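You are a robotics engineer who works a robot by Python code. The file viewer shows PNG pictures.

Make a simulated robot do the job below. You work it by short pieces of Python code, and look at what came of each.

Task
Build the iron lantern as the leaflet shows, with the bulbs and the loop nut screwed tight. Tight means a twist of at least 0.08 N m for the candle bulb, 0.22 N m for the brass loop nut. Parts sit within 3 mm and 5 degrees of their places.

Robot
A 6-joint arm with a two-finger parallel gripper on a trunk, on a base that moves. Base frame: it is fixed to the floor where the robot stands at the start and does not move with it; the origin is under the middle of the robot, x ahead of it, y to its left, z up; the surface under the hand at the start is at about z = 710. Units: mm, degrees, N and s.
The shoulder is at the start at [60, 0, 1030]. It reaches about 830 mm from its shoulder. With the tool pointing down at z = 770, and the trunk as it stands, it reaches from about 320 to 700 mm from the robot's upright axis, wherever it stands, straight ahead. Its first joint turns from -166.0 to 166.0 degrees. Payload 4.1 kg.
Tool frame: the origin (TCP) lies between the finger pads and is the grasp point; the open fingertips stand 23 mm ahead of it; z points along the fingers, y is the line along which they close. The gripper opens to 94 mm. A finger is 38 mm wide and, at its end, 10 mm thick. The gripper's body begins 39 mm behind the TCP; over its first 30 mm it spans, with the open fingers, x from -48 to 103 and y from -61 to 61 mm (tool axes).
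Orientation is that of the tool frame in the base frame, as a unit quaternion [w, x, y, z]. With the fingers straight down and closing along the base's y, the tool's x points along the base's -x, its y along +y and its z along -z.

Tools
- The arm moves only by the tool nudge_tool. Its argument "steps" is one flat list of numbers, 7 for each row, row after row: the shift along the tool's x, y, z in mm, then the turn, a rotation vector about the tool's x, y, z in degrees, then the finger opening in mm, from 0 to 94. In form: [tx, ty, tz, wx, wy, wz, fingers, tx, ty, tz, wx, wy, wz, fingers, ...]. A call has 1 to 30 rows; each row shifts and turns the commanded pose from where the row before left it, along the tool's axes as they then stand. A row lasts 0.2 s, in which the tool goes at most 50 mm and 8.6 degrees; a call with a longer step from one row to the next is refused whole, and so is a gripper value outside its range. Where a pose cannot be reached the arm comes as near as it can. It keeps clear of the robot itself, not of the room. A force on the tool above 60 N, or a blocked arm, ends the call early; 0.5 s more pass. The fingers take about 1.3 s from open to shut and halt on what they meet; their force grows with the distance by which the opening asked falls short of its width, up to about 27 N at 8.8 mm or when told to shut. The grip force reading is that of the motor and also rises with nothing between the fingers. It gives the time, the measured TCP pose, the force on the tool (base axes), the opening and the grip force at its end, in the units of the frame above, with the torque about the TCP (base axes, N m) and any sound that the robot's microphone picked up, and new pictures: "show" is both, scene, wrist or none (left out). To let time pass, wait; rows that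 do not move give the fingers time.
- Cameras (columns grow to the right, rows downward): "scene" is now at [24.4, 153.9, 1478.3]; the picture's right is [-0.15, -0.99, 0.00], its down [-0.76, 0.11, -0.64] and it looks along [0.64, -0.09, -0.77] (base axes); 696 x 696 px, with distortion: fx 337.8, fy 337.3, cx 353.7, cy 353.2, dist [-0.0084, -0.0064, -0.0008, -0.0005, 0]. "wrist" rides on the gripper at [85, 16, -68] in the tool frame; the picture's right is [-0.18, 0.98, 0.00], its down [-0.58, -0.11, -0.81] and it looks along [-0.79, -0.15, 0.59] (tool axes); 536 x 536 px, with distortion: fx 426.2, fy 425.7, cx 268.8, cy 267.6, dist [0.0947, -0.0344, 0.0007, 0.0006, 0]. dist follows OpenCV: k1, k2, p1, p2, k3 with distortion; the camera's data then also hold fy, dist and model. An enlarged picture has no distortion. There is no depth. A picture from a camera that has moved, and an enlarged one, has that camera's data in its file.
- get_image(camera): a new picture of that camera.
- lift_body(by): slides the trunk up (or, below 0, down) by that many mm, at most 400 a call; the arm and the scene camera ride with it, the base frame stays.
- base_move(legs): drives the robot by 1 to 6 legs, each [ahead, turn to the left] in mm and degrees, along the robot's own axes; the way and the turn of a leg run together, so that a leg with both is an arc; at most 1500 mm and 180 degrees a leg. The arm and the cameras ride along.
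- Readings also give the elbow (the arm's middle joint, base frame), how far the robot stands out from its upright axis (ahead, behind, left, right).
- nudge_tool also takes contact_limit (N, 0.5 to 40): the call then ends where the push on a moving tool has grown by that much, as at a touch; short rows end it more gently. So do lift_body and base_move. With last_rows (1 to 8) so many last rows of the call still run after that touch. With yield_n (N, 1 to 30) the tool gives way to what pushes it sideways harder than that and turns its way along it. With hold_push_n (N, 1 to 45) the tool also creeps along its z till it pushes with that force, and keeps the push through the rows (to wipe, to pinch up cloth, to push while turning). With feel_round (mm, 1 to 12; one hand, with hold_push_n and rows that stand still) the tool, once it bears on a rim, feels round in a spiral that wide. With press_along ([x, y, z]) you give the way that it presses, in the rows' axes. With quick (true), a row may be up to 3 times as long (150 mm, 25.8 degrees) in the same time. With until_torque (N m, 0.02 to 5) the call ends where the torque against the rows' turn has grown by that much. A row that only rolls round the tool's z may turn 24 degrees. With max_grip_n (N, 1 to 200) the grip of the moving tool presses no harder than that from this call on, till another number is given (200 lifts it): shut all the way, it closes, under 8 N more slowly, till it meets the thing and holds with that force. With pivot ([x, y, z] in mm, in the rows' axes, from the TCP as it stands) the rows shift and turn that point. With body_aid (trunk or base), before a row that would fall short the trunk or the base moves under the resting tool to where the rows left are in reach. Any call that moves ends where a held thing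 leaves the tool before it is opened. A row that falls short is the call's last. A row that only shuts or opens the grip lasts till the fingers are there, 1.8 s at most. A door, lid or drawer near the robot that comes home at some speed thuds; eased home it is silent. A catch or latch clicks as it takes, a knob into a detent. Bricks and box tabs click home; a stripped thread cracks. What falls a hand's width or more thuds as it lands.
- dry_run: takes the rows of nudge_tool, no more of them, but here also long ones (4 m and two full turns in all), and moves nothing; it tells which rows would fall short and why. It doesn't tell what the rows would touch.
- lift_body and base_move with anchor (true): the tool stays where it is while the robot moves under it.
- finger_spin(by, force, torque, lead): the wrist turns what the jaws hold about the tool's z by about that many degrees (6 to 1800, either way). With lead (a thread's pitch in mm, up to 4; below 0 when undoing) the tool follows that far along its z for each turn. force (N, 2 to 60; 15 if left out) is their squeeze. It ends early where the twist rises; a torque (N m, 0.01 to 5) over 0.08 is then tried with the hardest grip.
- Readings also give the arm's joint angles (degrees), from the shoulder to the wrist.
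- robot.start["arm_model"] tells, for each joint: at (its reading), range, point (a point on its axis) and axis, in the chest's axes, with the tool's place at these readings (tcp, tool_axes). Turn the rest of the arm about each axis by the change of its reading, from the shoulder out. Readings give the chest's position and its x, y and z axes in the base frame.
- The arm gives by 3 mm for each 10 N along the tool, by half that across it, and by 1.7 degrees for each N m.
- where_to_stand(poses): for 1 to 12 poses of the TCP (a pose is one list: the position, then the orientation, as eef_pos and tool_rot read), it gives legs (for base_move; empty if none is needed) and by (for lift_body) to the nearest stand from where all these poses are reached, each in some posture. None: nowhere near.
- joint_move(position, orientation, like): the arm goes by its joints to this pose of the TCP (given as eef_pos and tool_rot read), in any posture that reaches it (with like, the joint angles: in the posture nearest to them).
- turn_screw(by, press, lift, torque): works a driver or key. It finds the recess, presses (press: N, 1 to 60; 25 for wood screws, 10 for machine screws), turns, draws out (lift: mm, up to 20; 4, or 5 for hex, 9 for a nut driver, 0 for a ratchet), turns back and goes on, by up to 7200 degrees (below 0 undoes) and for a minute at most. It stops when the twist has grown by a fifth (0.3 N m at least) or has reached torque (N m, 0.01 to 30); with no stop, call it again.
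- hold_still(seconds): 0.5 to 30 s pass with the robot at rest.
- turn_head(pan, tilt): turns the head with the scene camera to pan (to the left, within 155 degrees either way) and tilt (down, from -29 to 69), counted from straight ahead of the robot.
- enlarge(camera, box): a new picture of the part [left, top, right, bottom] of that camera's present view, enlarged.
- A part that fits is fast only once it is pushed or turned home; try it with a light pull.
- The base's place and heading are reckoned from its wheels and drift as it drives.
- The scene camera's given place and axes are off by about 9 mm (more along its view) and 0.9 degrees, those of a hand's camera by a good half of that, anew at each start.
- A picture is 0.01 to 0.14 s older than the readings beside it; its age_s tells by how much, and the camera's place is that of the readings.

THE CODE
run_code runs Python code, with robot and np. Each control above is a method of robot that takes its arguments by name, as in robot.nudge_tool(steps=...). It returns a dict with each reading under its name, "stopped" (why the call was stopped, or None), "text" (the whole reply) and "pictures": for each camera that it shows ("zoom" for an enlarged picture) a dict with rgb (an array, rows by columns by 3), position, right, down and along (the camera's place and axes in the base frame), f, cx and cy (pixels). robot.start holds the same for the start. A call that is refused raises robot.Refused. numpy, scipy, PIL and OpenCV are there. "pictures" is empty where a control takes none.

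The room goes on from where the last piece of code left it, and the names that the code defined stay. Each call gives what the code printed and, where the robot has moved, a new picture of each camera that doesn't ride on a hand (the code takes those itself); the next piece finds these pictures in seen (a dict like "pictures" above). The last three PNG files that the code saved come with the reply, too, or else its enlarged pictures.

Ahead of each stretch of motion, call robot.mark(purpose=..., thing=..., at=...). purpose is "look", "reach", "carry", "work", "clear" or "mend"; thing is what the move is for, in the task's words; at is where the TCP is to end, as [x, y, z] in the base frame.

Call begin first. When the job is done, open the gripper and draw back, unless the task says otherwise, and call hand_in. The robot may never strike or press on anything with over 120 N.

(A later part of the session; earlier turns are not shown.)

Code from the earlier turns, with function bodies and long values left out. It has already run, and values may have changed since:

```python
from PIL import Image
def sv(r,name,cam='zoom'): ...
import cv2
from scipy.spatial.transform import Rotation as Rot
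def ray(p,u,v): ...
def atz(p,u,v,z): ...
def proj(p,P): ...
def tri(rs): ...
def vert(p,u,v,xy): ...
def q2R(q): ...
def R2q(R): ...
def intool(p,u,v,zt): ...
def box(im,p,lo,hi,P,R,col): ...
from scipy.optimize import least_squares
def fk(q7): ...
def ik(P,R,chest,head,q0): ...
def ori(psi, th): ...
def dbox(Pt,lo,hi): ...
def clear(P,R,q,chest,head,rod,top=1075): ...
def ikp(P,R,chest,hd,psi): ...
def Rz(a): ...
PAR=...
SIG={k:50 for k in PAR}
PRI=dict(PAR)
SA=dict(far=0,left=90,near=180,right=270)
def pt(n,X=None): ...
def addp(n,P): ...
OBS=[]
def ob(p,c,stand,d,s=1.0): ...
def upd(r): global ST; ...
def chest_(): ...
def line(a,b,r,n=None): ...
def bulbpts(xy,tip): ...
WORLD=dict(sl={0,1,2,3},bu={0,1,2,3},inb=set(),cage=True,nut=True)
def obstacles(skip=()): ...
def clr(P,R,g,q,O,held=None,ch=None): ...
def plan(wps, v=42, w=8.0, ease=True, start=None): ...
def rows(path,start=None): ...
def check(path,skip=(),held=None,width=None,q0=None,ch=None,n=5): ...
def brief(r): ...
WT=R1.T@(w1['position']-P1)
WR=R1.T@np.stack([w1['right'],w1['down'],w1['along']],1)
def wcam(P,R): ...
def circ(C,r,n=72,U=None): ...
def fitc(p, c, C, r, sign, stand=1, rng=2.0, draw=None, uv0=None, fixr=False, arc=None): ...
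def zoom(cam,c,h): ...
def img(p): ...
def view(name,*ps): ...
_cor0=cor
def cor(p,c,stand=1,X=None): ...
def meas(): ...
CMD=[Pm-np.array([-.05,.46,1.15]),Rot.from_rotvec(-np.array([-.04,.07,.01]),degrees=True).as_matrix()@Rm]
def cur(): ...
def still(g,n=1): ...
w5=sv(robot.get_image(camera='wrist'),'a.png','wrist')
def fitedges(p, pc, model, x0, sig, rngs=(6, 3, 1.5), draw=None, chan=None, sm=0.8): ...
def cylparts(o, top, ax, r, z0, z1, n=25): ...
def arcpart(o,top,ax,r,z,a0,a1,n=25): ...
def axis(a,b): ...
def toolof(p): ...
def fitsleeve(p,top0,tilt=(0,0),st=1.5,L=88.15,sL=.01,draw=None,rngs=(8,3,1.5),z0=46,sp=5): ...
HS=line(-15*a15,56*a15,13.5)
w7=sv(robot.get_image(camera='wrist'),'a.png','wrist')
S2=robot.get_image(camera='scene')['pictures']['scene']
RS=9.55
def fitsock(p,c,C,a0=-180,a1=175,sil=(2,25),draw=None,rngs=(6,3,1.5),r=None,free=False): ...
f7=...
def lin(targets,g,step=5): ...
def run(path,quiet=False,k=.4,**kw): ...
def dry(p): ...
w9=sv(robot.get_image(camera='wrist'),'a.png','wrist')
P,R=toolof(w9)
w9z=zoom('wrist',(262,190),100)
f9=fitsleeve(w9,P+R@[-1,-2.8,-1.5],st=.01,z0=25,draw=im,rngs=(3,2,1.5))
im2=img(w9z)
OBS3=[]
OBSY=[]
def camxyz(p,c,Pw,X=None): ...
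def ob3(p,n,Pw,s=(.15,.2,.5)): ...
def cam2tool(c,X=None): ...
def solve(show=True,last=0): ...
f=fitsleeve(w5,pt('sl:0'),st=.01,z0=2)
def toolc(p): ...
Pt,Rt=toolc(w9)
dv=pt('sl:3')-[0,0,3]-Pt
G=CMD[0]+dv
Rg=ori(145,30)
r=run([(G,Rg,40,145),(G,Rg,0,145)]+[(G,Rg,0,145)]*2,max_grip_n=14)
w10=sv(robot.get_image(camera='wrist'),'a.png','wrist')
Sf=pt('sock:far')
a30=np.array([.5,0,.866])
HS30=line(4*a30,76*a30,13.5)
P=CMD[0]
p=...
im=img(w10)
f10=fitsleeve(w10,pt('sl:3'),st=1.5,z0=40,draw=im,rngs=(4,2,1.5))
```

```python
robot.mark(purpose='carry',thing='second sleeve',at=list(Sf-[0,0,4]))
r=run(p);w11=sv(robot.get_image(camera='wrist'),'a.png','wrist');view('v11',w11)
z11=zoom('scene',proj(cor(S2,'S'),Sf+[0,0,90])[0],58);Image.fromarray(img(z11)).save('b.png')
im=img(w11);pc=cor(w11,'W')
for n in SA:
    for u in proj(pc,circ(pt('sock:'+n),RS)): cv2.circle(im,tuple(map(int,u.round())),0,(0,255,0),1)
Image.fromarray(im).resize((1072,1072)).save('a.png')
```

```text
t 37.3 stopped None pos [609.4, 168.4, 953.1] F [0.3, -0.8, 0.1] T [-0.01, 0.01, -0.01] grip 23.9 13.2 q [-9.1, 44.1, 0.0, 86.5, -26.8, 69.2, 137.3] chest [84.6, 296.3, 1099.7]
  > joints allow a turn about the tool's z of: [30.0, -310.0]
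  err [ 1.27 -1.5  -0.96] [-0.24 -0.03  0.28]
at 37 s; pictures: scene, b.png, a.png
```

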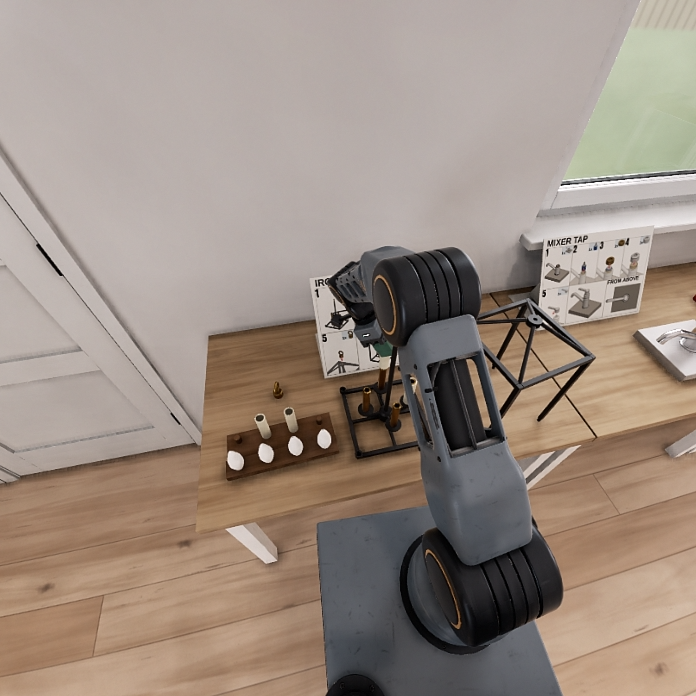

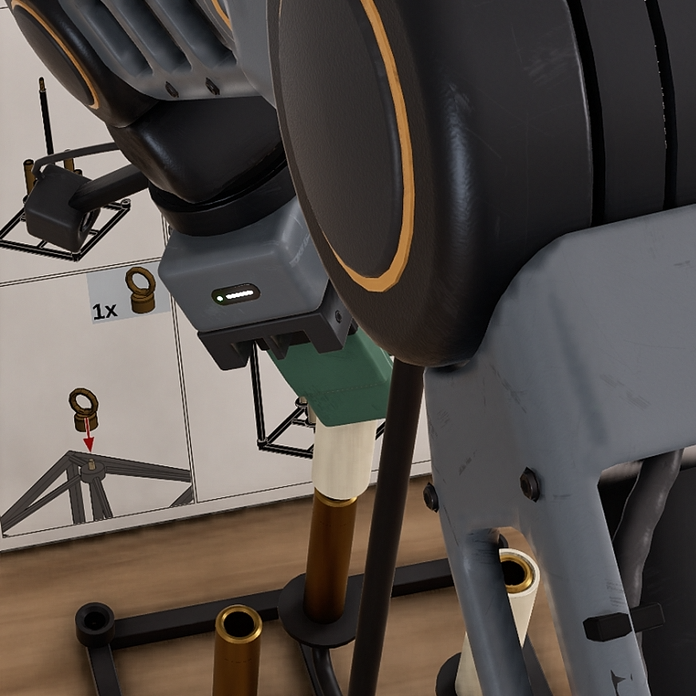

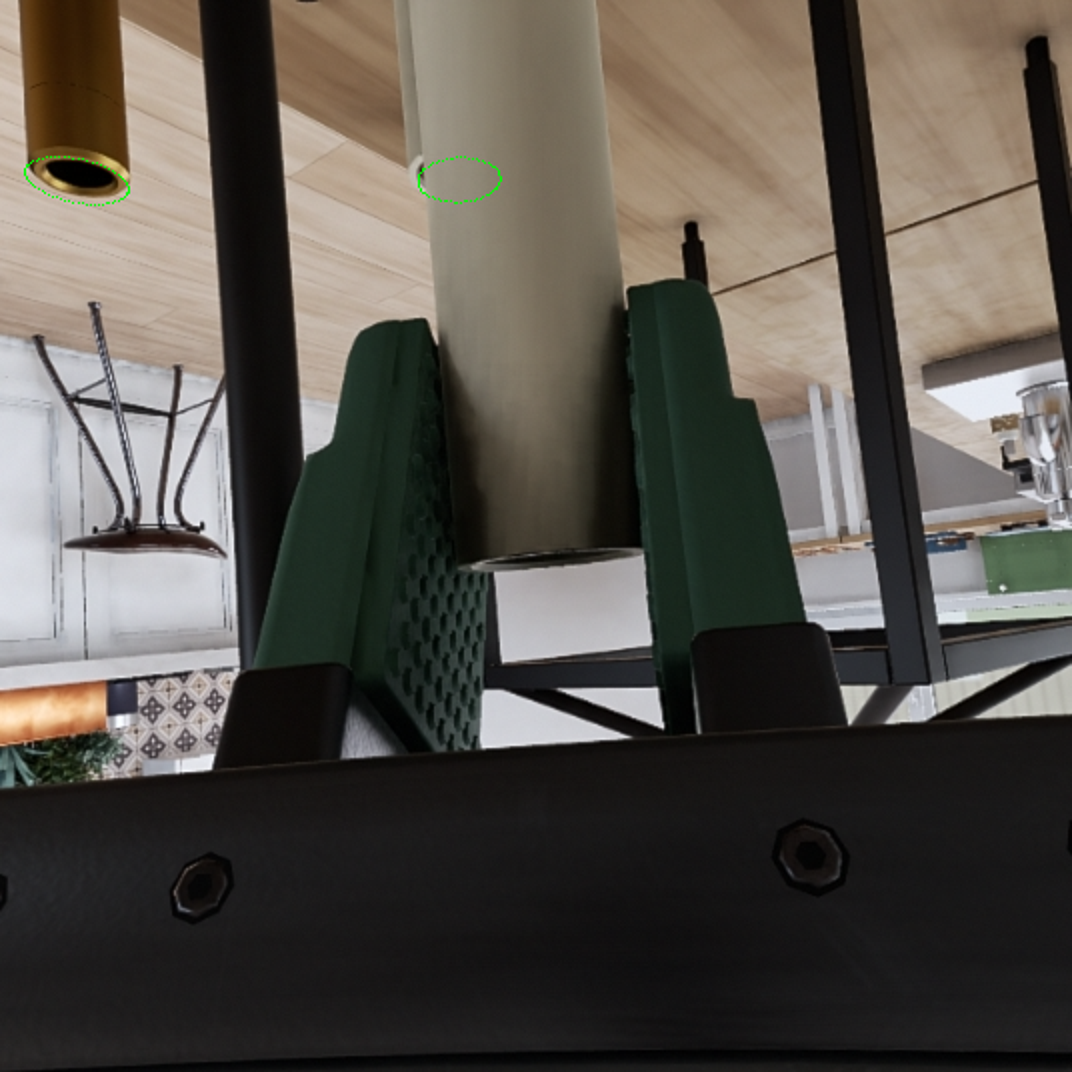

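```python
im=img(w11)
o=fitsock(w11,'W',atz(cor(w11,'W'),40,85.5,PAR['sz']),draw=im,rngs=(2.5,1.5),free=True,sil=(2,40));print(o,pt('sock:near'))
ob(w11,'W',1,{'sock:near':o[0]},.5);ob3(w11,'sock:near',o[1],s=(1,1,1.2))
ob(w11,'W',1,{'foot:NR':(345.5,112),'foot:FR':(518,20)},1.0)
im2=img(z11);d={}
d['sock:left']=fitsock(z11,'S',pt('sock:left'),draw=im2,rngs=(2.5,1.5))[0]
d['sock:far']=fitsock(z11,'S',Sf,-70,70,draw=im2,rngs=(2.5,1.5))[0]
view('s11',z11);ob(z11,'S',1,d,.6);solve(last=3)
Pt,Rt=toolc(w11);f11=fitsleeve(w11,Pt+[0,0,3],st=1,z0=40,draw=im,rngs=(3,2,1.5));bot=f11[0][:3]+88.15*axis(*f11[0][3:5]);Sf=pt('sock:far');print(f11,'off',bot-Sf)
pc=cor(z11,'S');ax=axis(0,0)
x,e,n=fitedges(z11,pc,lambda x:[arcpart(pc['position'],x,ax,12.5,0,-80,80)]+cylparts(pc['position'],x,ax,12.5,-35,-1,15),bot,[5,5,.01],draw=im2,rngs=(4,2,1.5));print('scene bottom',x,e,x-Sf)
print(tri([ray(pc,*proj(pc,x)[0]),(cor(w11,'W')['position'],(bot-cor(w11,'W')['position'])/np.linalg.norm(bot-cor(w11,'W')['position']))])[0]-Sf)
Image.fromarray(im2[380:660,200:480]).resize((1120,1120),Image.BICUBIC).save('b.png')
```

```text
((np.float64(39.794464686646194), np.float64(85.9999181187246)), array([493.06, 187.94, 856.47]), 0.2, 68) [493.72 188.7  859.06]
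W 1 {'sock:near': (-0.1, 0.3)}
W 1 {'foot:NR': (-0.4, -0.8), 'foot:FR': (0.2, 0.2)}
S 1 {'sock:left': (0.1, 0.0), 'sock:far': (-0.0, -0.0)}
3d sl:3 [0.02 0.04 0.01]
3d sl:0 [-0.01 -0.01  0.11]
3d sock:near [ 0.75  0.78 -1.55]
y [ 1.11 -0.04  1.09]
s11 [-0.01 -0.05  0.01 -0.02  0.   -0.01]
s7 [-0.01 -0.01  0.01 -0.01 -0.   -0.01]
v11 [-0.06  0.07  0.5   0.    0.04 -0.01]
v2 [-0.21  0.13 -0.37  0.02  0.03 -0.02]
v3 [ 0.03 -0.47 -0.34 -0.06  0.01 -0.02]
v4 [-0.54 -0.09 -0.82 -0.07  0.08  0.03]
v5 [ 0.02  0.2  -0.09  0.    0.    0.01]
v7 [ 0.62 -0.44 -0.03  0.08 -0.04 -0.03]
v9 [ 0.28  0.21  0.45 -0.02 -0.03  0.03]
bx=551.49±0.5 by=179.15±0.3 ba=-9.25±0.1 bh=100.13±0.2 bz=732.16±2.1 sr=58.07±0.1 sz=858.52±2.1 cz=767.99±2.1 rt=1072.22±2.1 gx=476.48±1.0 gy=-108.78±0.6 ga=0.99±0.2 gt=990.18±2.0 hz=1049.40±2.0 tz=711.56±2.1 slz=801.66±2.0 slb=718.00±50.0 buz=815.02±2.4 s0x=600.75±0.5 s0y=355.96±0.4 s1x=608.90±0.6 s1y=426.97±0.7 s2x=617.83±0.7 s2y=498.65±0.7 s3x=626.42±0.7 s3y=570.14±0.6 u0x=521.78±1.0 u0y=364.01±0.6 u1x=530.24±1.0 u1y=435.19±0.7 u2x=539.53±1.1 u2y=506.61±0.8 u3x=548.26±1.2 u3y=578.23±0.9 St0=-3.13±1.3 Sr0=0.19±0.1 St1=2.50±1.9 Sr1=0.03±0.1 St2=2.57±1.8 Sr2=-0.32±0.1 Wt0=-2.39±0.3 Wr0=-0.26±0.1 Wt1=-4.15±2.0 Wr1=0.20±0.1 Wt2=0.21±0.7 Wr2=-0.29±0.1 ox=-0.63±0.6 oy=-0.84±0.7 oa=0.61±0.1
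(array([606.75, 167.48, 955.1 ,   1.63,   1.51,  88.15]), 0.21, 56) off [ 0.44 -0.02  8.49]
scene bottom [608.72 168.65 867.01] 0.14 [-0.08 -1.17  8.49]
[-0.03 -0.95  8.  ]
at 37 s; pictures: b.png
```

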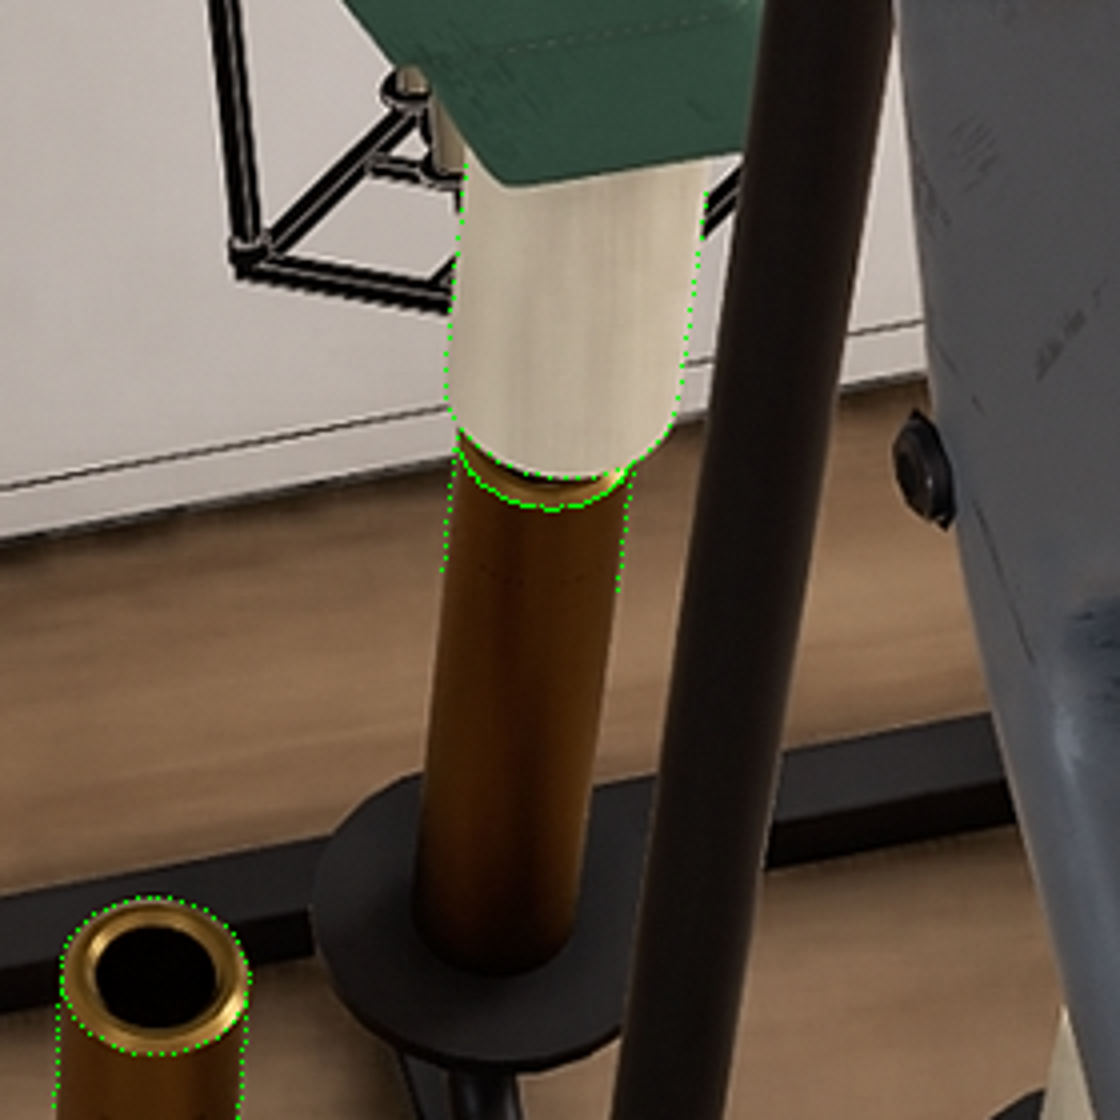

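```python
P=CMD[0]+[0,1.0,0]
p=lin([P-[0,0,3],P-[0,0,99.5]],0);check(p[::5],skip=('sock:far',),width=38)
r=run(p,contact_limit=4)
w12=sv(robot.get_image(camera='wrist'),'a.png','wrist')
z12=zoom('scene',proj(cor(S2,'S'),Sf+[0,0,90])[0],75);Image.fromarray(img(z12)).save('b.png')
```

```text
rows 5 ikerr 0.0 qmin [ -9.  44.  84. -29.  61. 138.] qmax [ -9.  56.  87. -27.  69. 142.] maxstep [0. 3. 1. 1. 2. 1.]
[(('fing', 'rod'), (11, 0)), (('body', 'rod'), (17, 0)), (('fore', 'rod'), (19, 4)), (('bump', 'rod'), (20, 4)), (('body', 'sock:left'), (31, 4))]
t 42.3 stopped stopped in row 21: the force on the tool changed by as much as was asked; the commanded pose now lies on the row's line, as far along as the tool got pos [609.1, 170.7, 855.0] F [0.8, 0.3, -0.2] T [0.0, 0.02, 0.0] grip 23.9 13.5 q [-9.2, 55.9, 0.0, 84.3, -28.6, 60.5, 142.0] chest [84.5, 296.4, 1099.7]
  > joints allow a turn about the tool's z of: [30.0, -310.0]
  > stopped in row 21: the force on the tool changed by as much as was asked; the commanded pose now lies on the row's line, as far along as the tool got
  err [ 0.46  0.4  -0.02] [ 0.26 -0.1   0.06]
at 42 s; pictures: scene, a.png, b.png
```

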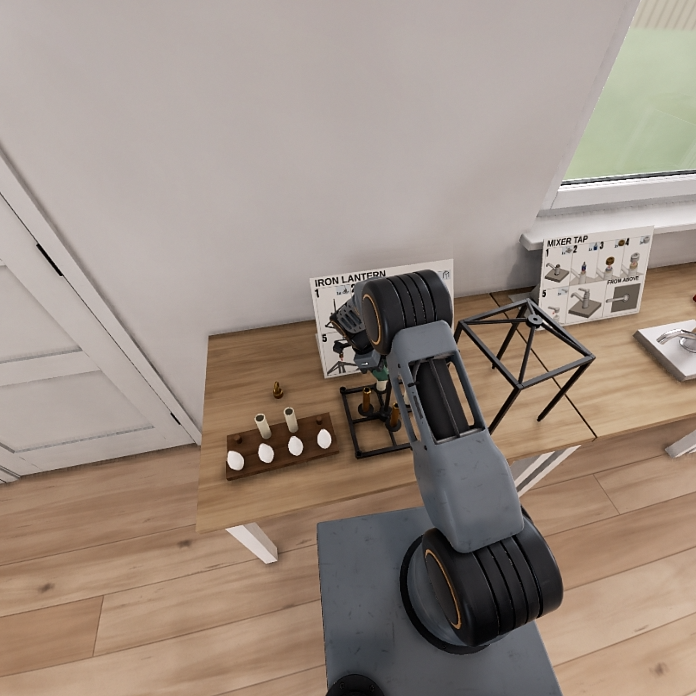

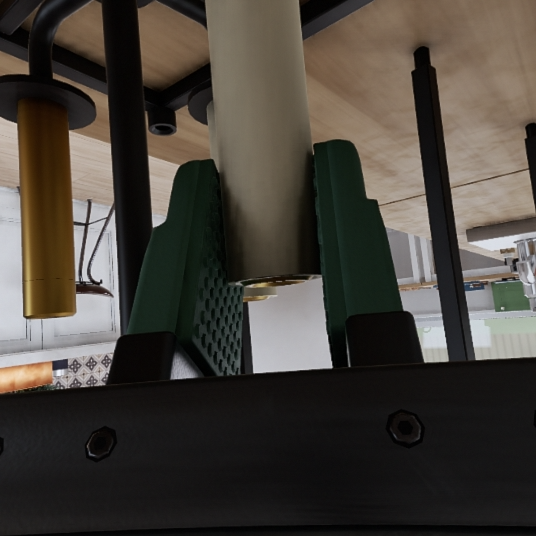

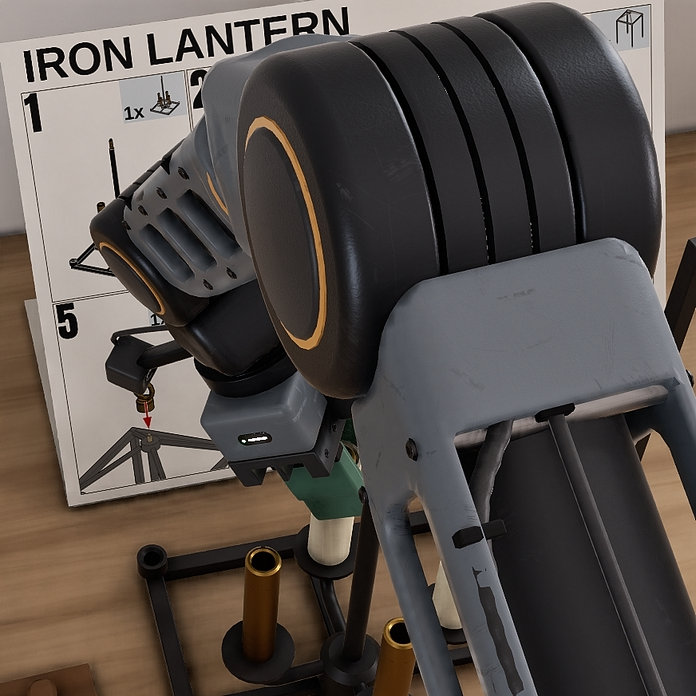

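```python
P=CMD[0].copy();R=CMD[1].copy()
robot.mark(purpose='clear',thing='second sleeve',at=list(P+[8,10,45]))
r=run(still(36),quiet=True);print(r['grip_width'])
G=pt('sl:2')-[0,0,22];Rg=ori(88,15)
p=plan([(P+[8,10,45],52,30,38),([628,260,920],62,26,42),([622,420,895],80,18,46),(G-62*Rg[:,2]+[0,-8,4],88,15,46),(G,88,15,46)])
check(p,n=6);dry(p)
```

```text
36.2
rows 13 ikerr 0.0 qmin [-43.  47.  73. -28.  49. 132.] qmax [ -9.  67.  88. -16.  66. 141.] maxstep [4. 5. 4. 2. 4. 2.]
[(('fing', 'sock:far'), (4, 0)), (('fing', 'sl:2'), (9, 11)), (('body', 'sl:2'), (12, 12)), (('bump', 'sl:2'), (12, 12)), (('fing', 'rod'), (13, 0)), (('body', 'rod'), (21, 0))]
at 43 s; pictures: scene
```

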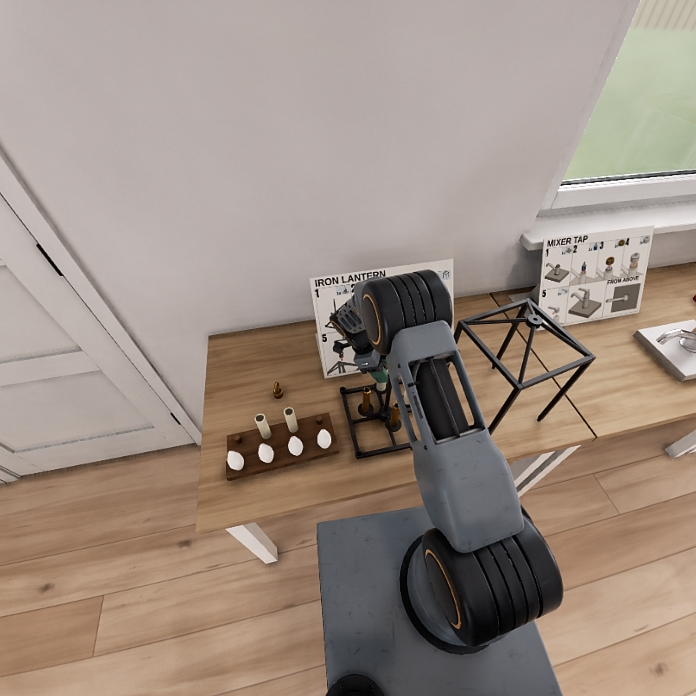

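```python
robot.mark(purpose='reach',thing='third sleeve',at=list(G))
r=run(p);w13=sv(robot.get_image(camera='wrist'),'a.png','wrist');view('v13',w13)
im=img(w13);f=fitsleeve(w13,pt('sl:2'),st=.01,z0=20,draw=im,rngs=(5,2,1.5));print(f,pt('sl:2'))
Pt,Rt=toolc(w13);dv=f[0][:3]-[0,0,22]-Pt;print('shift',dv,Rt.T@dv);Image.fromarray(im).save('a.png')
```

```text
t 46.1 stopped None pos [616.8, 498.4, 779.9] F [-0.2, 0.4, -0.1] T [0.01, 0.01, 0.02] grip 46.3 0.0 q [-42.7, 67.2, 0.0, 73.1, -17.3, 48.8, 133.7] chest [84.6, 296.5, 1099.7]
  > joints allow a turn about the tool's z of: [40.0, -300.0]
  err [-1.03 -0.25  0.24] [-0.13 -0.14 -0.35]
(array([617.74, 499.82, 803.01,   0.11,  -0.  ,  88.15]), 0.1, 99) [617.83 498.65 801.66]
shift [0.86 0.25 1.19] [-0.04  0.85 -1.22]
at 46 s; pictures: scene, a.png
```

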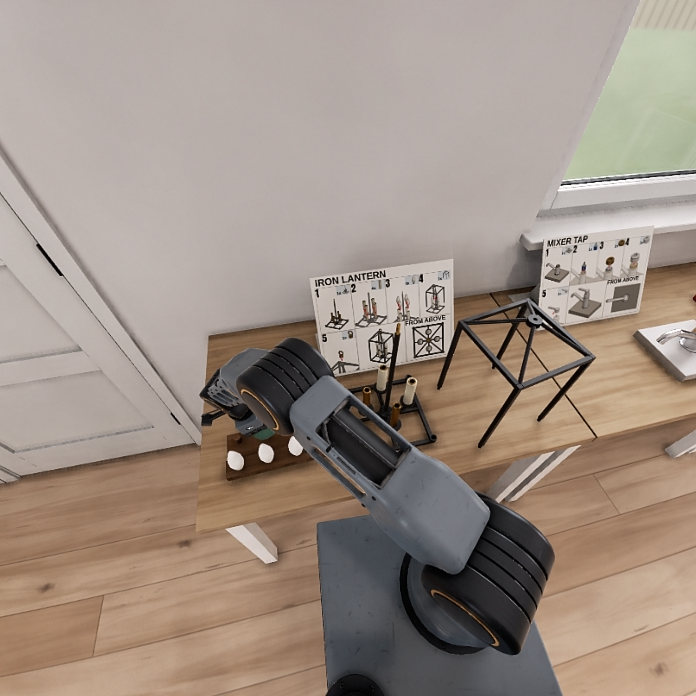

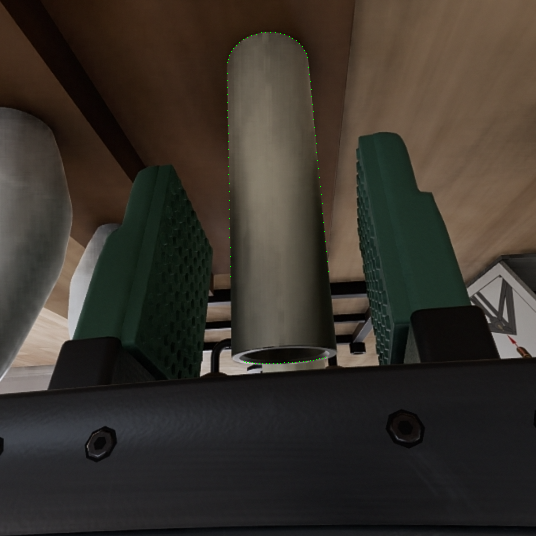

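```python
ob3(w13,'sl:2',f[0][:3])
G=CMD[0]+dv
r=run([(G,Rg,40,88),(G,Rg,0,88)]+[(G,Rg,0,88)]*2,max_grip_n=12)
assert 22<r['grip_width']<26
WORLD['sl']={1};S=pt('sock:left');P=CMD[0]
p=plan([(P+[0,0,22],88,15,0),(P+[0,0,70],88,15,0),([613,465,905],88,15,0),([585,330,948],87,15,0),(S+[2,12,83],86,15,0),(S+[0,0,76],86,15,0)]);check(p,held=HS,width=25,n=5);dry(p)
robot.mark(purpose='carry',thing='third sleeve',at=list(S-[0,0,24]))
r=run(p)
def hover_sleeve(name,vid):
    w=robot.get_image(camera='wrist')['pictures']['wrist'];view(vid,w);im=img(w);S=pt('sock:'+name)
    o=fitsock(w,'W',S,-100,100,sil=None,draw=im,rngs=(6,3,1.5));o2=fitsock(w,'W',o[1],-100,100,sil=None,free=True,rngs=(2,1.5));print('socket',o[1:],o2[1:],S)
    Pt,Rt=toolc(w);f=fitsleeve(w,Pt+[0,0,22],st=.5,draw=im,rngs=(5,2,1.5));bot=f[0][:3]+88.15*axis(*f[0][3:5]);print(f,'\noff vs seen',bot-o[1],'vs free',bot-o2[1],'vs model',bot-S)
    sc=robot.get_image(camera='scene')['pictures']['scene'];z=zoom('scene',proj(cor(sc,'S'),S+[0,0,20])[0],58);im2=img(z);pc=cor(z,'S');ax=axis(0,0)
    try:
        os_=fitsock(z,'S',S,-70,70,draw=im2,rngs=(3,1.5))
        x,e,n=fitedges(z,pc,lambda x:[arcpart(pc['position'],x,ax,12.5,0,-80,80)]+cylparts(pc['position'],x,ax,12.5,-12,-1,10),bot,[5,5,.01],draw=im2,rngs=(4,2,1.5));print('scene off',x-os_[1],e,os_[1]-S,os_[2])
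    except Exception as e: print(e)
    Image.fromarray(im).resize((1072,1072)).save('a.png');Image.fromarray(im2).save('b.png');return w,z
w14,z14=hover_sleeve('left','v14')
```

```text
t 48.4 stopped None pos [617.4, 499.0, 780.5] F [-0.3, 0.2, 0.2] T [-0.02, 0.02, 0.0] grip 24.2 10.5 q [-42.7, 67.2, 0.0, 73.0, -17.4, 48.9, 133.2] chest [84.5, 296.5, 1099.7]
  > mean force: [0.07, 0.21, 0.4]
  > joints allow a turn about the tool's z of: [40.0, -300.0]
  err [-0.88  0.2  -0.45] [-0.21 -0.14  0.3 ]
rows 11 ikerr 0.0 qmin [-43.  30.  75. -23.  41. 112.] qmax [-14.  64. 113. -16.  55. 133.] maxstep [5. 6. 6. 1. 3. 3.]
[(('held', 'sock:left'), (3, 10)), (('bump', 'rod'), (15, 10)), (('wrist', 'rod'), (25, 10)), (('fing', 'rod'), (27, 10)), (('fing', 'sl:1'), (34, 0))]
t 51.1 stopped None pos [562.0, 237.2, 934.7] F [-0.6, -0.1, 0.6] T [0.0, -0.01, 0.0] grip 24.2 10.4 q [-13.8, 30.2, 0.0, 112.2, -22.8, 41.0, 111.5] chest [84.5, 296.4, 1099.7]
  > joints allow a turn about the tool's z of: [60.0, -280.0]
  err [1.18 0.73 0.18] [0.13 0.07 0.23]
socket (array([559.89, 236.15, 858.52]), 0.08, 34) (array([560.18, 237.71, 860.52]), 0.1, 35) [560.82 236.47 858.52]
(array([560.53, 237.5 , 956.99,  -0.41,  -0.09,  88.15]), 0.1, 90) 
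off vs seen [ 0.01  1.22 10.33] vs free [-0.28 -0.34  8.32] vs model [-0.92  0.89 10.33]
scene off [-1.09  0.41 10.33] 0.09 [-0.01  0.39 -0.  ] 0.07
at 51 s; pictures: scene, a.png, b.png
```

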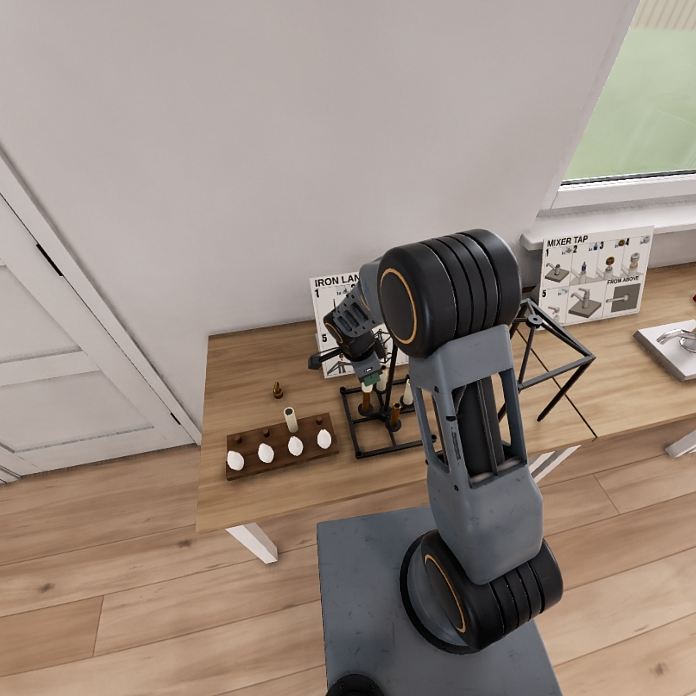

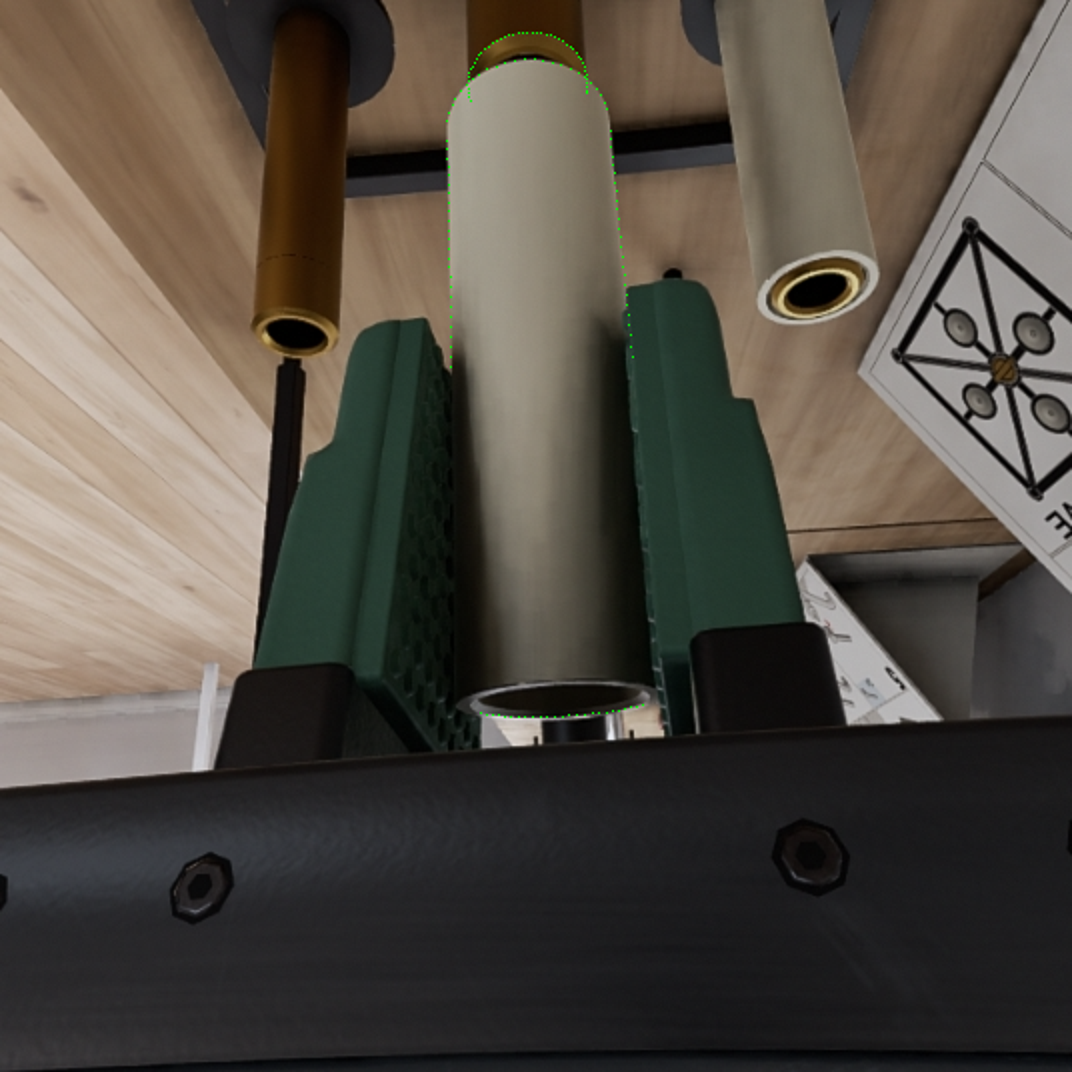

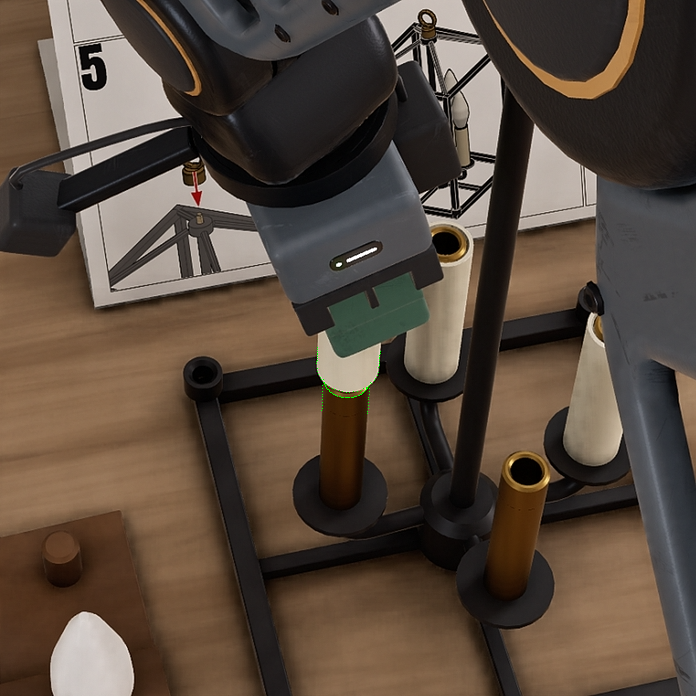

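```python
d={'sock:near':fitsock(w14,'W',atz(cor(w14,'W'),148,166,PAR['sz']),rngs=(2.5,1.5))[0],'sock:left':fitsock(w14,'W',S,-100,100,sil=None)[0]}
ob(w14,'W',1,d,.5)
P=CMD[0]+[.2,-.1,0]
r=run(lin([P-[0,0,3],P-[0,0,99.5]],0),contact_limit=4)
w15=sv(robot.get_image(camera='wrist'),'a.png','wrist')
```

```text
t 55.0 stopped stopped in row 17: the force on the tool changed by as much as was asked; the commanded pose now lies on the row's line, as far along as the tool got pos [559.6, 236.2, 864.1] F [0.3, 0.7, -0.6] T [0.0, 0.0, 0.02] grip 24.1 10.3 q [-13.7, 40.3, 0.0, 111.2, -28.0, 32.8, 118.0] chest [84.6, 296.4, 1099.7]
  > joints allow a turn about the tool's z of: [50.0, -290.0]
  > stopped in row 17: the force on the tool changed by as much as was asked; the commanded pose now lies on the row's line, as far along as the tool got
  err [-1.89 -0.46  0.06] [0.08 0.04 0.14]
at 55 s; pictures: scene, a.png
```

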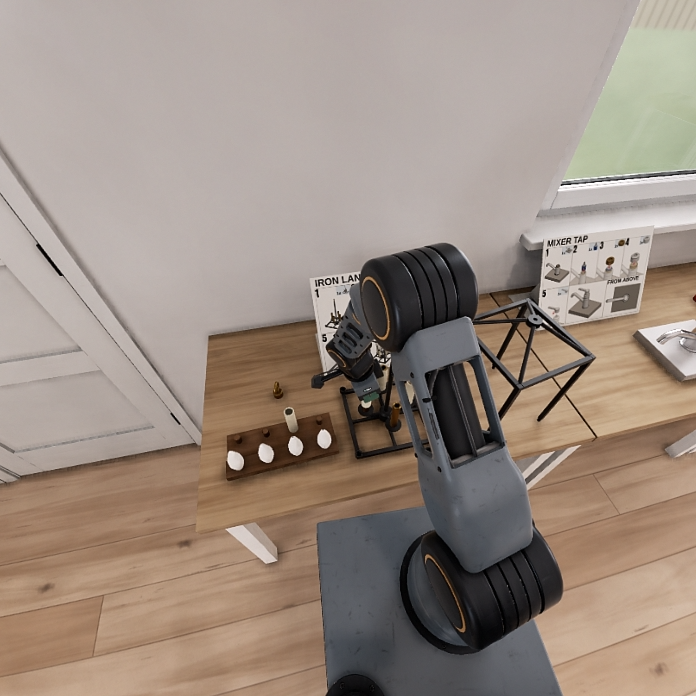

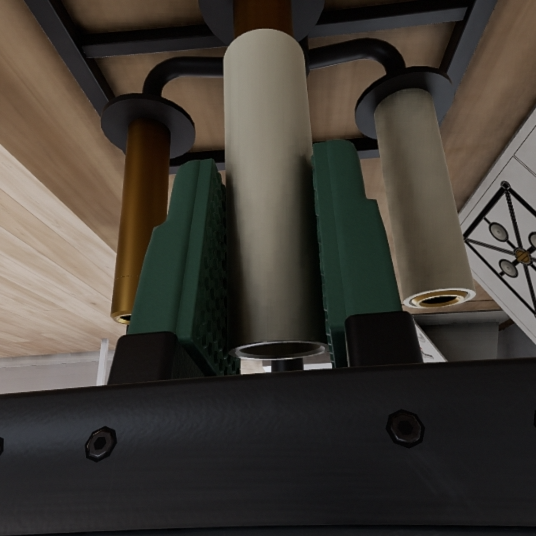

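```python
P=CMD[0].copy()
r=run(lin([[P[0],P[1],833.5]],0),contact_limit=6)
w15=sv(robot.get_image(camera='wrist'),'a.png','wrist')
z=zoom('scene',proj(cor(S2,'S'),S+[0,0,-30])[0],58);im2=img(z);print(fitsock(z,'S',pt('sock:near'),draw=im2)[1]-pt('sock:near'));Image.fromarray(im2).save('b.png')
```

```text
t 57.2 stopped stopped in row 7: the force on the tool changed by as much as was asked; the commanded pose now lies on the row's line, as far along as the tool got pos [560.7, 236.5, 836.6] F [0.6, 2.6, 0.3] T [-0.03, 0.0, -0.03] grip 24.1 10.6 q [-13.7, 44.5, 0.0, 110.1, -30.6, 30.1, 121.0] chest [84.6, 296.7, 1099.7]
  > joints allow a turn about the tool's z of: [50.0, -290.0]
  > stopped in row 7: the force on the tool changed by as much as was asked; the commanded pose now lies on the row's line, as far along as the tool got
  err [-0.04  0.02  0.04] [0.05 0.03 0.08]
[-0.47 -0.79 -0.  ]
at 57 s; pictures: scene, a.png, b.png
```

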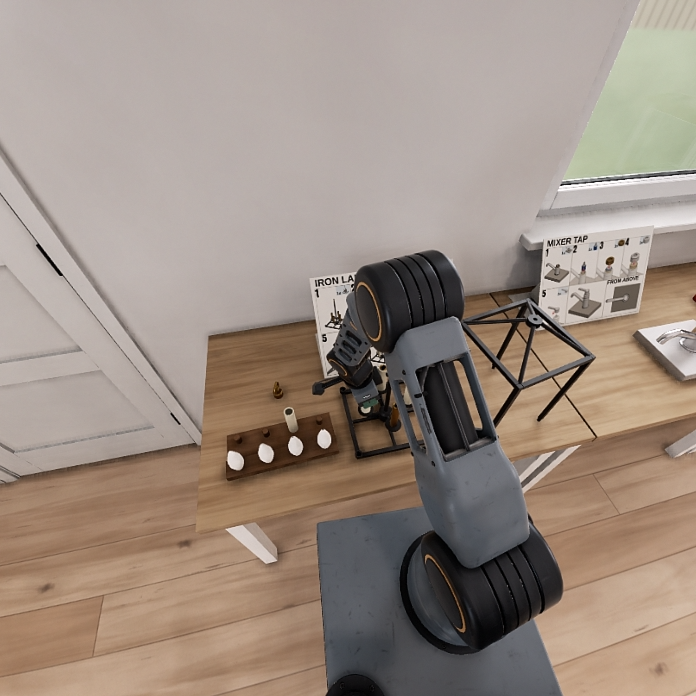

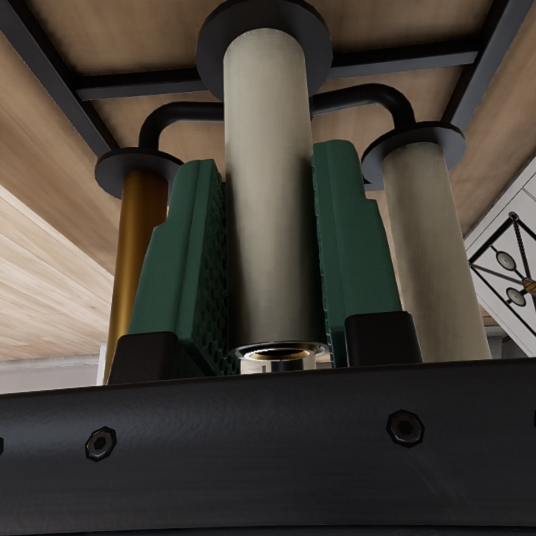

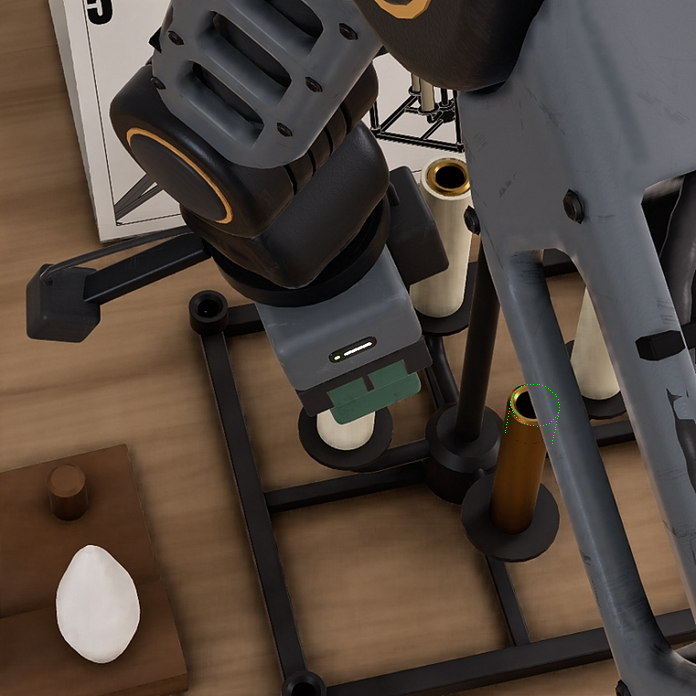

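```python
P=CMD[0].copy()
robot.mark(purpose='clear',thing='third sleeve',at=list(P+[0,5,55]))
r=run(still(38),quiet=True);print(r['grip_width'])
G=pt('sl:1')-[0,0,22];Rg=ori(100,15)
p=plan([(P+[0,5,52],86,15,40),([580,320,905],92,15,46),(G+[0,0,104],100,15,46)])
q=check(p,n=4);dry(p)
ch,hd=chest_();check([(G,Rg,46,100)],ch=(ch-[0,0,100],hd),q0=q)
robot.mark(purpose='reach',thing='fourth sleeve',at=list(G))
r=run(p)
def lift(by):
    r=upd(robot.lift_body(by=by));CMD[0]=CMD[0]+[0,0,by];P,R=meas();brief(r);print(P-CMD[0]);CMD[0]+=.4*(P-CMD[0]);return r
r=lift(-100)
w16=sv(robot.get_image(camera='wrist'),'a.png','wrist');view('v16',w16)
im=img(w16);f=fitsleeve(w16,pt('sl:1'),st=.01,z0=20,draw=im,rngs=(5,2,1.5));print(f,pt('sl:1'))
Pt,Rt=toolc(w16);dv=f[0][:3]-[0,0,22]-Pt;print('shift',dv,Rt.T@dv);Image.fromarray(im).save('a.png')
```

```text
37.8
rows 8 ikerr 0.0 qmin [-36.  36.  93. -29.  32. 117.] qmax [-14.  46. 112. -21.  45. 119.] maxstep [4. 5. 5. 3. 4. 3.]
[(('fing', 'sock:left'), (6, 0)), (('bump', 'rod'), (15, 0)), (('wrist', 'rod'), (22, 0)), (('fing', 'sock:near'), (27, 0))]
rows 1 ikerr 0.0 qmin [-36.  47.  93. -21.  45. 118.] qmax [-36.  47.  93. -21.  45. 118.] maxstep 
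[(('fing', 'sl:1'), (10, 0)), (('body', 'sl:1'), (12, 0)), (('bump', 'sl:1'), (12, 0)), (('fing', 'bu:1'), (21, 0)), (('body', 'bu:1'), (22, 0))]
t 60.1 stopped None pos [609.7, 425.8, 882.6] F [0.3, 0.1, 0.1] T [0.04, 0.04, -0.01] grip 46.3 0.0 q [-36.2, 46.8, 0.0, 92.9, -20.8, 45.5, 118.0] chest [84.4, 296.4, 1099.7]
  > joints allow a turn about the tool's z of: [50.0, -290.0]
  err [ 0.8  -1.17 -1.06] [ 0.1  -0.24 -0.07]
t 61.8 stopped None pos [610.5, 426.2, 784.1] F [0.1, 0.2, 0.1] T [0.02, -0.02, 0.01] grip 46.3 0.1 q [-36.2, 46.5, 0.0, 93.1, -20.8, 45.5, 117.9] chest [83.9, 295.9, 999.6]
[ 1.28 -0.3   0.86]
(array([608.83, 426.78, 801.83,  -0.  ,  -0.  ,  88.15]), 0.1, 98) [608.9  426.97 801.66]
shift [-1.41  1.2  -3.96] [ 2.4  -1.2   3.45]
at 62 s; pictures: scene, a.png
```

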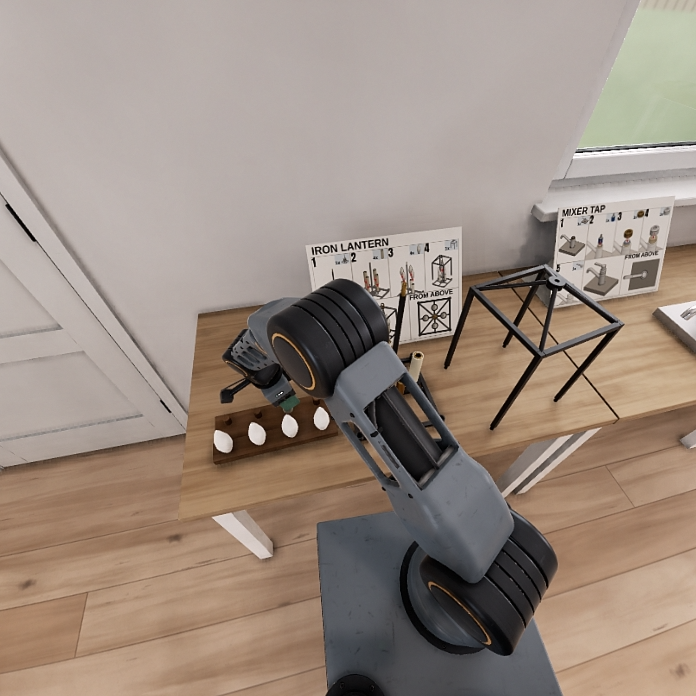

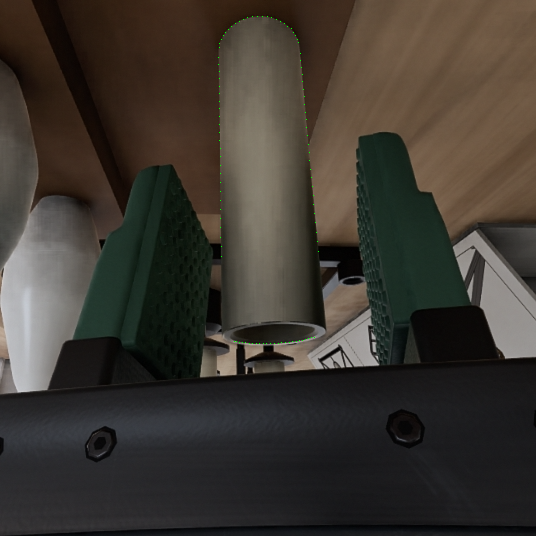

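```python
ob3(w16,'sl:1',f[0][:3])
G=CMD[0]+dv
r=run([(G,Rg,40,100),(G,Rg,0,100)]+[(G,Rg,0,100)]*2,max_grip_n=12)
assert 22<r['grip_width']<26
WORLD['sl']=set();S=pt('sock:near');P=CMD[0]
p=plan([(P+[0,0,22],100,15,0),(P+[0,0,65],102,15,0),([565,375,922],122,15,0),([495,270,950],152,15,0),(S+[-2,10,83],168,15,0),(S+[0,0,76],170,15,0)]);check(p,held=HS,width=25,n=5);dry(p)
robot.mark(purpose='carry',thing='fourth sleeve',at=list(S-[0,0,24]))
r=run(p)
w17,z17=hover_sleeve('near','v17')
```

```text
t 63.9 stopped None pos [608.8, 427.2, 779.6] F [0.7, 0.9, 0.5] T [0.01, -0.01, -0.01] grip 24.7 10.2 q [-36.4, 47.0, 0.0, 93.1, -21.0, 45.0, 118.4] chest [83.9, 295.9, 999.6]
  > mean force: [0.2, 0.2, -0.05]
  > joints allow a turn about the tool's z of: [50.0, -290.0]
  err [ 0.48 -0.38 -0.02] [ 0.1  -0.24 -0.07]
rows 12 ikerr 0.0 qmin [-36.  -1.  94. -20.  32.  -8.] qmax [  2.  44. 132.   3.  52. 117.] maxstep [ 8.  7.  6.  7.  4. 20.]
[(('held', 'sock:near'), (3, 11)), (('bump', 'rod'), (15, 11)), (('fing', 'rod'), (28, 11)), (('body', 'bu:1'), (30, 0)), (('fing', 'bu:1'), (32, 0))]
t 66.7 stopped None pos [494.8, 188.6, 934.7] F [-0.4, 0.0, -0.6] T [0.0, 0.01, 0.0] grip 24.7 10.5 q [1.5, 2.4, 0.0, 130.8, 2.0, 32.0, -6.6] chest [83.9, 295.8, 999.6]
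  > joints allow a turn about the tool's z of: [180.0, -160.0]
  err [0.63 0.12 0.18] [-0.22  0.26 -0.44]
socket (array([492.82, 188.32, 858.52]), 0.1, 45) (array([492.04, 188.59, 859.57]), 0.09, 45) [494.17 188.48 858.52]
(array([493.43, 188.33, 957.37,  -0.12,  -0.19,  88.15]), 0.23, 90) 
off vs seen [ 0.42 -0.28 10.7 ] vs free [ 1.2  -0.55  9.65] vs model [-0.93 -0.44 10.7 ]
scene off [ 0.44 -0.09 10.7 ] 0.09 [ 0.09  0.21 -0.  ] 0.09
at 67 s; pictures: scene, a.png, b.png
```

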